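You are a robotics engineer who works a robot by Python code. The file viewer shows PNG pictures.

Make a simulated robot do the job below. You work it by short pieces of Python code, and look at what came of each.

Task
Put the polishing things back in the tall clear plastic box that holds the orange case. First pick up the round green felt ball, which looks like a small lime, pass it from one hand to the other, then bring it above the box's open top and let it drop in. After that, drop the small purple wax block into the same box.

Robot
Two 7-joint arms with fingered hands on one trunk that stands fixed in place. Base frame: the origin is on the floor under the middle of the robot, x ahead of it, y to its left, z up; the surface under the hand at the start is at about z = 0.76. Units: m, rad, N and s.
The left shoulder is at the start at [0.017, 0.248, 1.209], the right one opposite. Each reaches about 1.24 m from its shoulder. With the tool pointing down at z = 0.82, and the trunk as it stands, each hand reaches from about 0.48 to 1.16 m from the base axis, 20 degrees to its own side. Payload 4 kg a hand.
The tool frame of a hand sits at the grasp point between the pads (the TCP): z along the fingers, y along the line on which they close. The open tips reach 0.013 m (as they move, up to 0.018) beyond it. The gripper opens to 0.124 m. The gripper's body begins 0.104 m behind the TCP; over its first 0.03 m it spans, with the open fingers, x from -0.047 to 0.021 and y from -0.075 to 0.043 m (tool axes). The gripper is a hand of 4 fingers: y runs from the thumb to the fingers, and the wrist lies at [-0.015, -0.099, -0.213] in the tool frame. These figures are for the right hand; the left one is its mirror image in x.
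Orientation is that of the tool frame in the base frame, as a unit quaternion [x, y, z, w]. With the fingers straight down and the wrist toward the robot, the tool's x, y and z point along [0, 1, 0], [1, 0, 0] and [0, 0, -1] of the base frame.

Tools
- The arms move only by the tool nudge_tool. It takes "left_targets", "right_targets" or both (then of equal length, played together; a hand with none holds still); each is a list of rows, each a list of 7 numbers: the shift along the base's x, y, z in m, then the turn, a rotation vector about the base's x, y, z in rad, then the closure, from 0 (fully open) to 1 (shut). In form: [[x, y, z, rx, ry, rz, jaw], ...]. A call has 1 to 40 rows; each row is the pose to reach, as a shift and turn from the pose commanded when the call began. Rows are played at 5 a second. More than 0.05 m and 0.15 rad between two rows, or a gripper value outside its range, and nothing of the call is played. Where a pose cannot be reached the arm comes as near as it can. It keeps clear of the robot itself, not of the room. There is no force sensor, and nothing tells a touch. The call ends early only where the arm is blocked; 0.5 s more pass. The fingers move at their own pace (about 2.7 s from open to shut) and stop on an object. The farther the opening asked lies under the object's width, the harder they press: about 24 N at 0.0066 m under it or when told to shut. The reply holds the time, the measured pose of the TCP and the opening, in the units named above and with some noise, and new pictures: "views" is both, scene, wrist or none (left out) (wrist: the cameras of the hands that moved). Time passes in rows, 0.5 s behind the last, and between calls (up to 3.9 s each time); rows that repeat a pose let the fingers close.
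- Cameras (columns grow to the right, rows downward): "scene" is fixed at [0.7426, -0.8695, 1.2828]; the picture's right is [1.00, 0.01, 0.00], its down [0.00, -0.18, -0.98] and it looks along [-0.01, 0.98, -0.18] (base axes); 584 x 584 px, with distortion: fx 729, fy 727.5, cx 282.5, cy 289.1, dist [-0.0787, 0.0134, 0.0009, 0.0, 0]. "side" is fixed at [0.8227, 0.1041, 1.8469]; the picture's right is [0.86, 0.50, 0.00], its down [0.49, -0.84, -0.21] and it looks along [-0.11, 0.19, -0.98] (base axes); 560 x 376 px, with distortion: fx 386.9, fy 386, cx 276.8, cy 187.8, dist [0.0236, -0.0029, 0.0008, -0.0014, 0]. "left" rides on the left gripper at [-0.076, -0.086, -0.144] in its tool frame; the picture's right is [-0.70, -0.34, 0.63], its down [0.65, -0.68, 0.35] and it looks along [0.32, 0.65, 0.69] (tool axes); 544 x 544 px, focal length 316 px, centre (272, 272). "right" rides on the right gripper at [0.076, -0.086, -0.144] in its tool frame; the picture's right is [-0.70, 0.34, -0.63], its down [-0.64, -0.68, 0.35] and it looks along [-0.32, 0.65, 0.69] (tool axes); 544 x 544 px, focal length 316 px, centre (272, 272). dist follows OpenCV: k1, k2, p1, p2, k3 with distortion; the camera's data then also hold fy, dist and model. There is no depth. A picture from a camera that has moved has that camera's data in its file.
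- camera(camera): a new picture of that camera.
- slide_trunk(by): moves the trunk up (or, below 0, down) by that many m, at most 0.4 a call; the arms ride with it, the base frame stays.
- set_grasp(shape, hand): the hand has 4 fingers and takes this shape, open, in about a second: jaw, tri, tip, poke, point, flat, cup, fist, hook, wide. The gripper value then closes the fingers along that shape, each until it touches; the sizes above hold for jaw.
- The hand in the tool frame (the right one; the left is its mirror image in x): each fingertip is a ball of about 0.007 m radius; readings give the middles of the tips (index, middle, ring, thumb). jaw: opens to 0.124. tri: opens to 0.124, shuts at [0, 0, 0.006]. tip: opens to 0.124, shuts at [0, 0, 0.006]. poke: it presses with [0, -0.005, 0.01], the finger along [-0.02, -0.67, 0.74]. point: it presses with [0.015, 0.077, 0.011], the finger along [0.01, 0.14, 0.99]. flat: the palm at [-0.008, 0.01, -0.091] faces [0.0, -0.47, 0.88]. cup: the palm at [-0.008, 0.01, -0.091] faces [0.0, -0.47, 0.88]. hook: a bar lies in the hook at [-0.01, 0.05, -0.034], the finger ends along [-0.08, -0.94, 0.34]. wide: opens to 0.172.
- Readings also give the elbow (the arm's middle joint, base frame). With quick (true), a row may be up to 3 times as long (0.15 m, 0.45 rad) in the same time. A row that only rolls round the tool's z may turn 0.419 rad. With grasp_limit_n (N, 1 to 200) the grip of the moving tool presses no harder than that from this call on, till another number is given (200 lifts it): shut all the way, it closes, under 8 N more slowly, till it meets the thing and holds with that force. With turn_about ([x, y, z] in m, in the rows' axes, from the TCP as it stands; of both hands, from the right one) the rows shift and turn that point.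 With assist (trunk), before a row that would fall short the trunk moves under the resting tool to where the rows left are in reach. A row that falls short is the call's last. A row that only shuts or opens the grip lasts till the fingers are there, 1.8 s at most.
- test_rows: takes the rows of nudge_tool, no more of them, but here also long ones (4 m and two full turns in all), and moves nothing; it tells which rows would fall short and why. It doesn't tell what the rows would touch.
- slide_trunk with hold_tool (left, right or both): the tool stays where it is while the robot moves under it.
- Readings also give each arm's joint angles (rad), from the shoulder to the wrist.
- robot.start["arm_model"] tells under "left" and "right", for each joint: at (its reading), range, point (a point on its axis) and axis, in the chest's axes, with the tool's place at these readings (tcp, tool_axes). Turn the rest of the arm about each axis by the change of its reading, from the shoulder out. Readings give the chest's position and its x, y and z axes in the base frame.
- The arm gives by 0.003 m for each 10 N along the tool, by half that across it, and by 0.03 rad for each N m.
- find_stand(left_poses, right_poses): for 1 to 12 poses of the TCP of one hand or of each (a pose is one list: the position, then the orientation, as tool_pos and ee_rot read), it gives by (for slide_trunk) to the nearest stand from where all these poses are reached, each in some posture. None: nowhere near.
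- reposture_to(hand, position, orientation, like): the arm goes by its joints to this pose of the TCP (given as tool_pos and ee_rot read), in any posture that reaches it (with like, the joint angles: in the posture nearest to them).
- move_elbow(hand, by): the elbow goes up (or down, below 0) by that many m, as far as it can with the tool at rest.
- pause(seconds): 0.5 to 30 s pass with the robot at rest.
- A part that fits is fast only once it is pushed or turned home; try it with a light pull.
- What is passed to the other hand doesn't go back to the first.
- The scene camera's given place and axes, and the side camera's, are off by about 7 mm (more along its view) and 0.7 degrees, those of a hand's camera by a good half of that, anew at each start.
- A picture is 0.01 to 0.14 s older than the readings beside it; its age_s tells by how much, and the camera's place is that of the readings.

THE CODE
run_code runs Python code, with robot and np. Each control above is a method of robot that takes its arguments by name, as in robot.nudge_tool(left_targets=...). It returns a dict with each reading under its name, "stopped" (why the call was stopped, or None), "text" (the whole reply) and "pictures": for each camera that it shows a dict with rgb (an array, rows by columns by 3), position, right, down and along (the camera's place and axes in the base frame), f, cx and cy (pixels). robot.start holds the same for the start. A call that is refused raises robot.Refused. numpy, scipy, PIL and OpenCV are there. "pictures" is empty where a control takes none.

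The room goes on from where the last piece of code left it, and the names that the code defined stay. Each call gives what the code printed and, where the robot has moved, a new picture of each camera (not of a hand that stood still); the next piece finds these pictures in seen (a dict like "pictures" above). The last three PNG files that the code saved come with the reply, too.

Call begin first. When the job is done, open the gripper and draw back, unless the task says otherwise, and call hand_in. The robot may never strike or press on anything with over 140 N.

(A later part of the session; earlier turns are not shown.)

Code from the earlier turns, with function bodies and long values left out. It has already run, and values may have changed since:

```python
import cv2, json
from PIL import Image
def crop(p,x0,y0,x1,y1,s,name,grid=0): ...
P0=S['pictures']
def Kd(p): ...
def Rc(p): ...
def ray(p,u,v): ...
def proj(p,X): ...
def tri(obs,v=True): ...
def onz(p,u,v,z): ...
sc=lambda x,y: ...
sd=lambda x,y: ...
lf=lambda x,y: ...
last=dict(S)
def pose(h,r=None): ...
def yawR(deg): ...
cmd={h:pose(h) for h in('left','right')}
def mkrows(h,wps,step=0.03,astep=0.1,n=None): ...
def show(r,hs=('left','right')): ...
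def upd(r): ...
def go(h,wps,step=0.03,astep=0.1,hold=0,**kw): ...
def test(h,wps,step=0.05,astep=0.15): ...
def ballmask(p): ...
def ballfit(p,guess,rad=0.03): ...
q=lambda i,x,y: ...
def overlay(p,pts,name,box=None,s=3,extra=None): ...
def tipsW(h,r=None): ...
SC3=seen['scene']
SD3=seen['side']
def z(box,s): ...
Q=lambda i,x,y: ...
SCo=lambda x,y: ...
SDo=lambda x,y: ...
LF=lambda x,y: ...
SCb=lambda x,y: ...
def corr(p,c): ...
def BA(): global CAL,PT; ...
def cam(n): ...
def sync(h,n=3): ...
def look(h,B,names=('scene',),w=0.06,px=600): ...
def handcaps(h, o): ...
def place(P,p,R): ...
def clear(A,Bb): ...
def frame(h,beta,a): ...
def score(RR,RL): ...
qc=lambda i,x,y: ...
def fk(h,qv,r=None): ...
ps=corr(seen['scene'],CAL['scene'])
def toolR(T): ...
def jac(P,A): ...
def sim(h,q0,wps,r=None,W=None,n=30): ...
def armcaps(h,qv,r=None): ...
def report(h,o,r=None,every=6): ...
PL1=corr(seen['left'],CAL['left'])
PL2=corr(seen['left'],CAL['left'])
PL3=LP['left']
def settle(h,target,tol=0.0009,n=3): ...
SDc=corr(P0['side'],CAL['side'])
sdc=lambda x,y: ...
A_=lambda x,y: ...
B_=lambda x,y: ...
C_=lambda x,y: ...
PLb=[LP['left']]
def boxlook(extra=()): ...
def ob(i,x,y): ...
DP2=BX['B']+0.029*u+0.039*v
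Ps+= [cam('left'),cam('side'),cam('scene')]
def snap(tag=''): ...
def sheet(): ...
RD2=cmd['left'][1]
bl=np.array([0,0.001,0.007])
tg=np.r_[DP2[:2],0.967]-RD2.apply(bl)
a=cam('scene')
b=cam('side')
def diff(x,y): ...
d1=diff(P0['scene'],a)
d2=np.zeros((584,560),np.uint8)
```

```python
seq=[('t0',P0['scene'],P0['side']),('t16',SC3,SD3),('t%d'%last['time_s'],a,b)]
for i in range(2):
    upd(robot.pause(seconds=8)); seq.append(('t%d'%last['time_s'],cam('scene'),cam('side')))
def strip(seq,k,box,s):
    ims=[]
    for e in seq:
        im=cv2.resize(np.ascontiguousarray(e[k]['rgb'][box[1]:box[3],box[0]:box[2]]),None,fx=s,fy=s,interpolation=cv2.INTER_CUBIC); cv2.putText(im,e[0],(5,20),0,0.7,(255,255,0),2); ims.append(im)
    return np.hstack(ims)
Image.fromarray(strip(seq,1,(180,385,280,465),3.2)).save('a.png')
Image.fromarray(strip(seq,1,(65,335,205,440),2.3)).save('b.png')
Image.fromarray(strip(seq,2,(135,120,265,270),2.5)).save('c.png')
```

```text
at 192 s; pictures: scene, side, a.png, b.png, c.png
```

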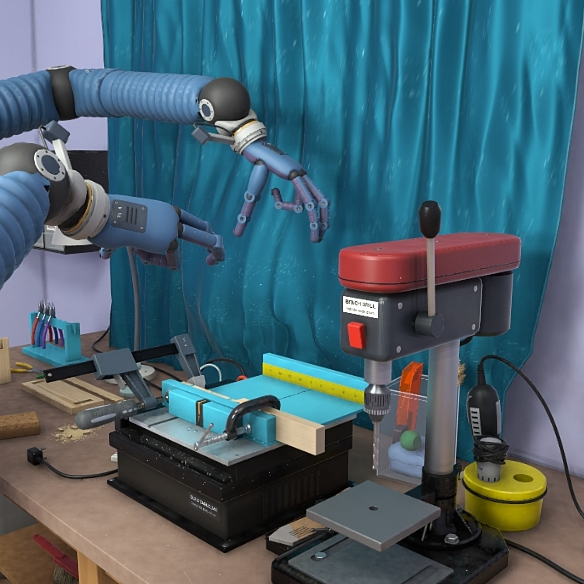

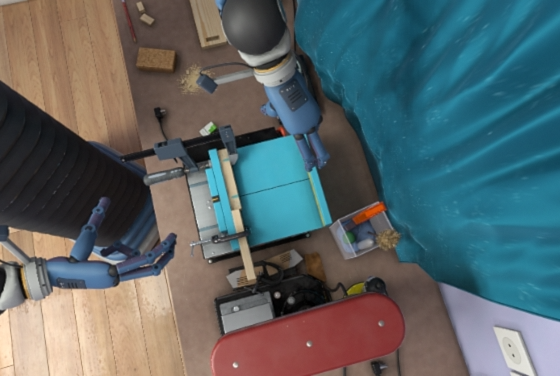

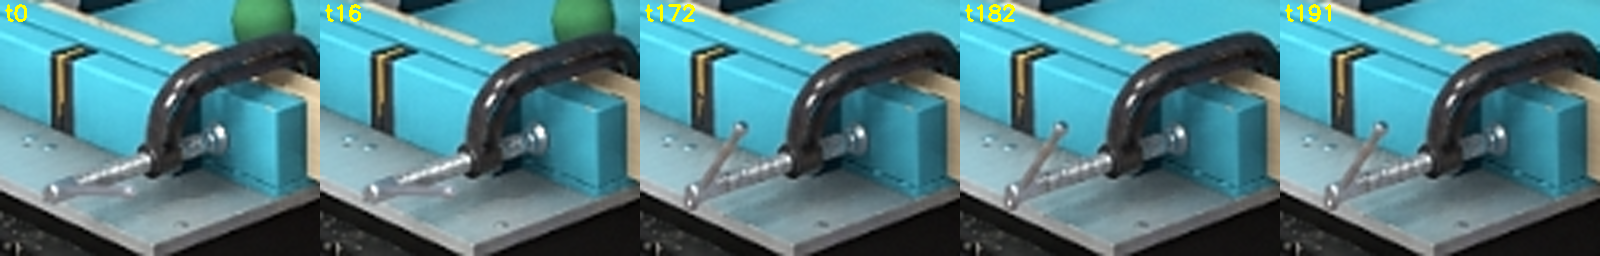

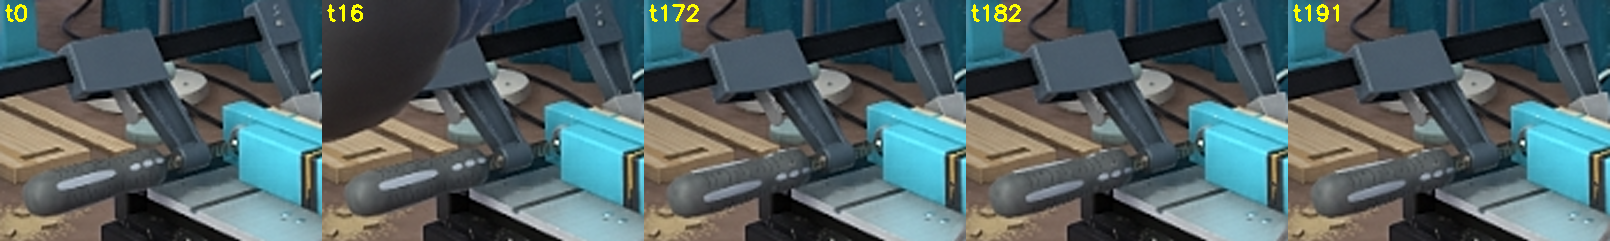

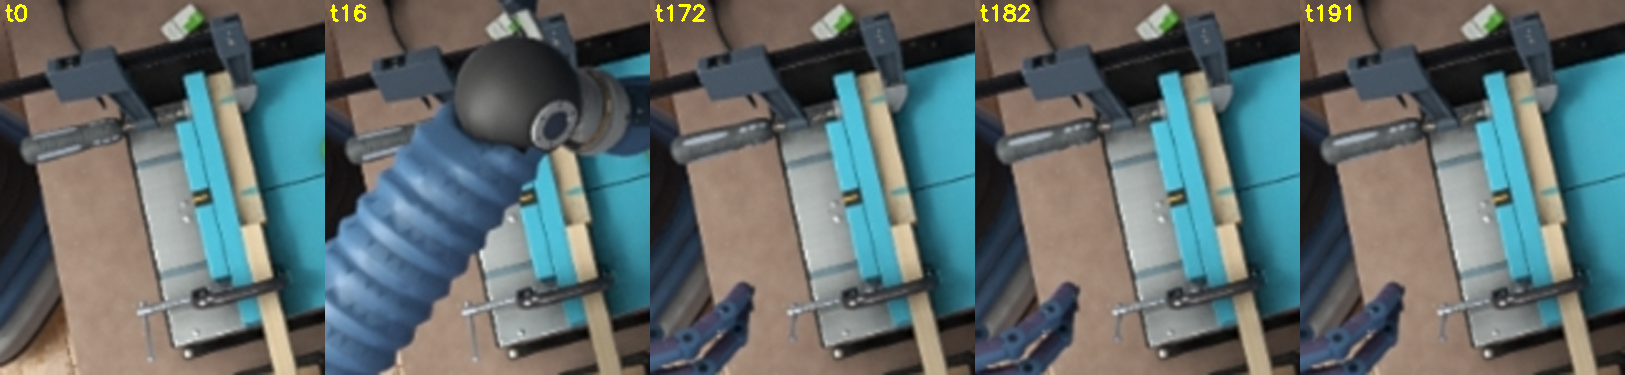

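```python
cur_s,cur_d=seq[-1][1],seq[-1][2]
S0c=corr(P0['scene'],CAL['scene'])
zs=z((180,385),3.2); zd=z((135,120),2.5)
hub=tri([(S0c,*zs(55,191)),(SDc,*zd(143,311))]); e0=tri([(S0c,*zs(131,191)),(SDc,*zd(151,357))])
e1=tri([(cur_s,*zs(1381-1280,127)),(cur_d,*zd(1443-1300,340))])
a0=(e0-hub);a1=(e1-hub); print('bar',a0,a1,np.degrees(np.arccos(a0@a1/np.linalg.norm(a0)/np.linalg.norm(a1))))
allp=[('s0',S0c),('s16',corr(SC3,CAL['scene'])),('s42',ps),('L53',PL1),('L60',PL2),('L65',PL3),('L91',PLb[0]),('L103',PLb[1]),('s121',Ps[3]),('s191',cur_s)]
hb=tri([(S0c,108,412),(SDc,163,177)])
for nm,C,w in(('a.png',hub+[0.01,-0.01,0.01],0.07),('b.png',hb,0.08)):
    ims=[]
    for t,p in allp:
        d=(C-p['position'])@p['along']; uv=proj(p,C)[0]; H_,W=p['rgb'].shape[:2]
        if d<0.05 or not(0<uv[0]<W and 0<uv[1]<H_): continue
        k=int(p['f']*w/d); im=cv2.getRectSubPix(np.ascontiguousarray(p['rgb']),(2*k,2*k),tuple(map(float,uv)))
        im=cv2.resize(im,(260,260),interpolation=cv2.INTER_CUBIC); cv2.putText(im,t,(5,20),0,0.7,(255,255,0),2); ims.append(im)
    Image.fromarray(np.hstack(ims)).save(nm)
```

```text
[0.6152 0.064  0.9083] [array([ 0.1, -0. ]), array([-0.,  0.])]
[0.6493 0.0324 0.9218] [array([-0.9, -0.2]), array([0.5, 0.3])]
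[0.6376 0.0434 0.9451] [array([0.1, 0. ]), array([-0., -0.])]
bar [ 0.0341 -0.0316  0.0135] [ 0.0224 -0.0206  0.0368] 34.19145979513641
[0.4674 0.1678 0.9164] [array([-0.7, -0.2]), array([0.4, 0.2])]
at 192 s; pictures: a.png, b.png
```

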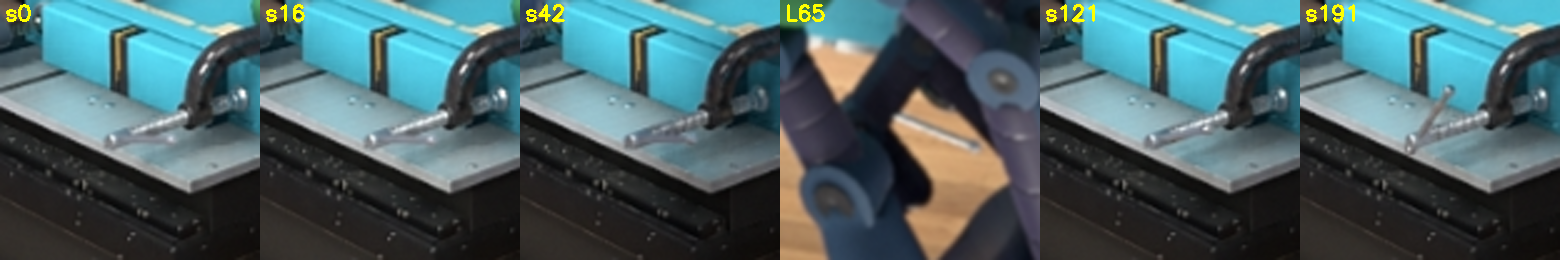

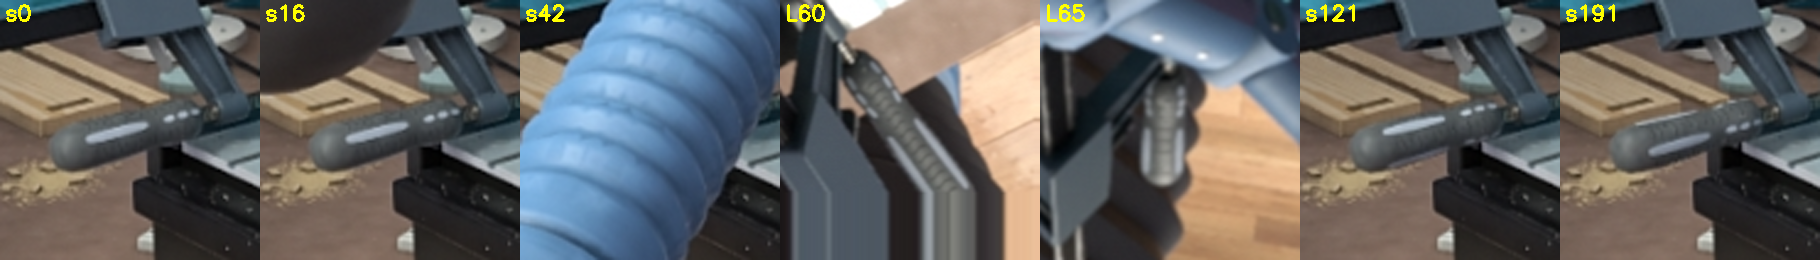

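Request:
hand_in()

```text
Handed in.
```

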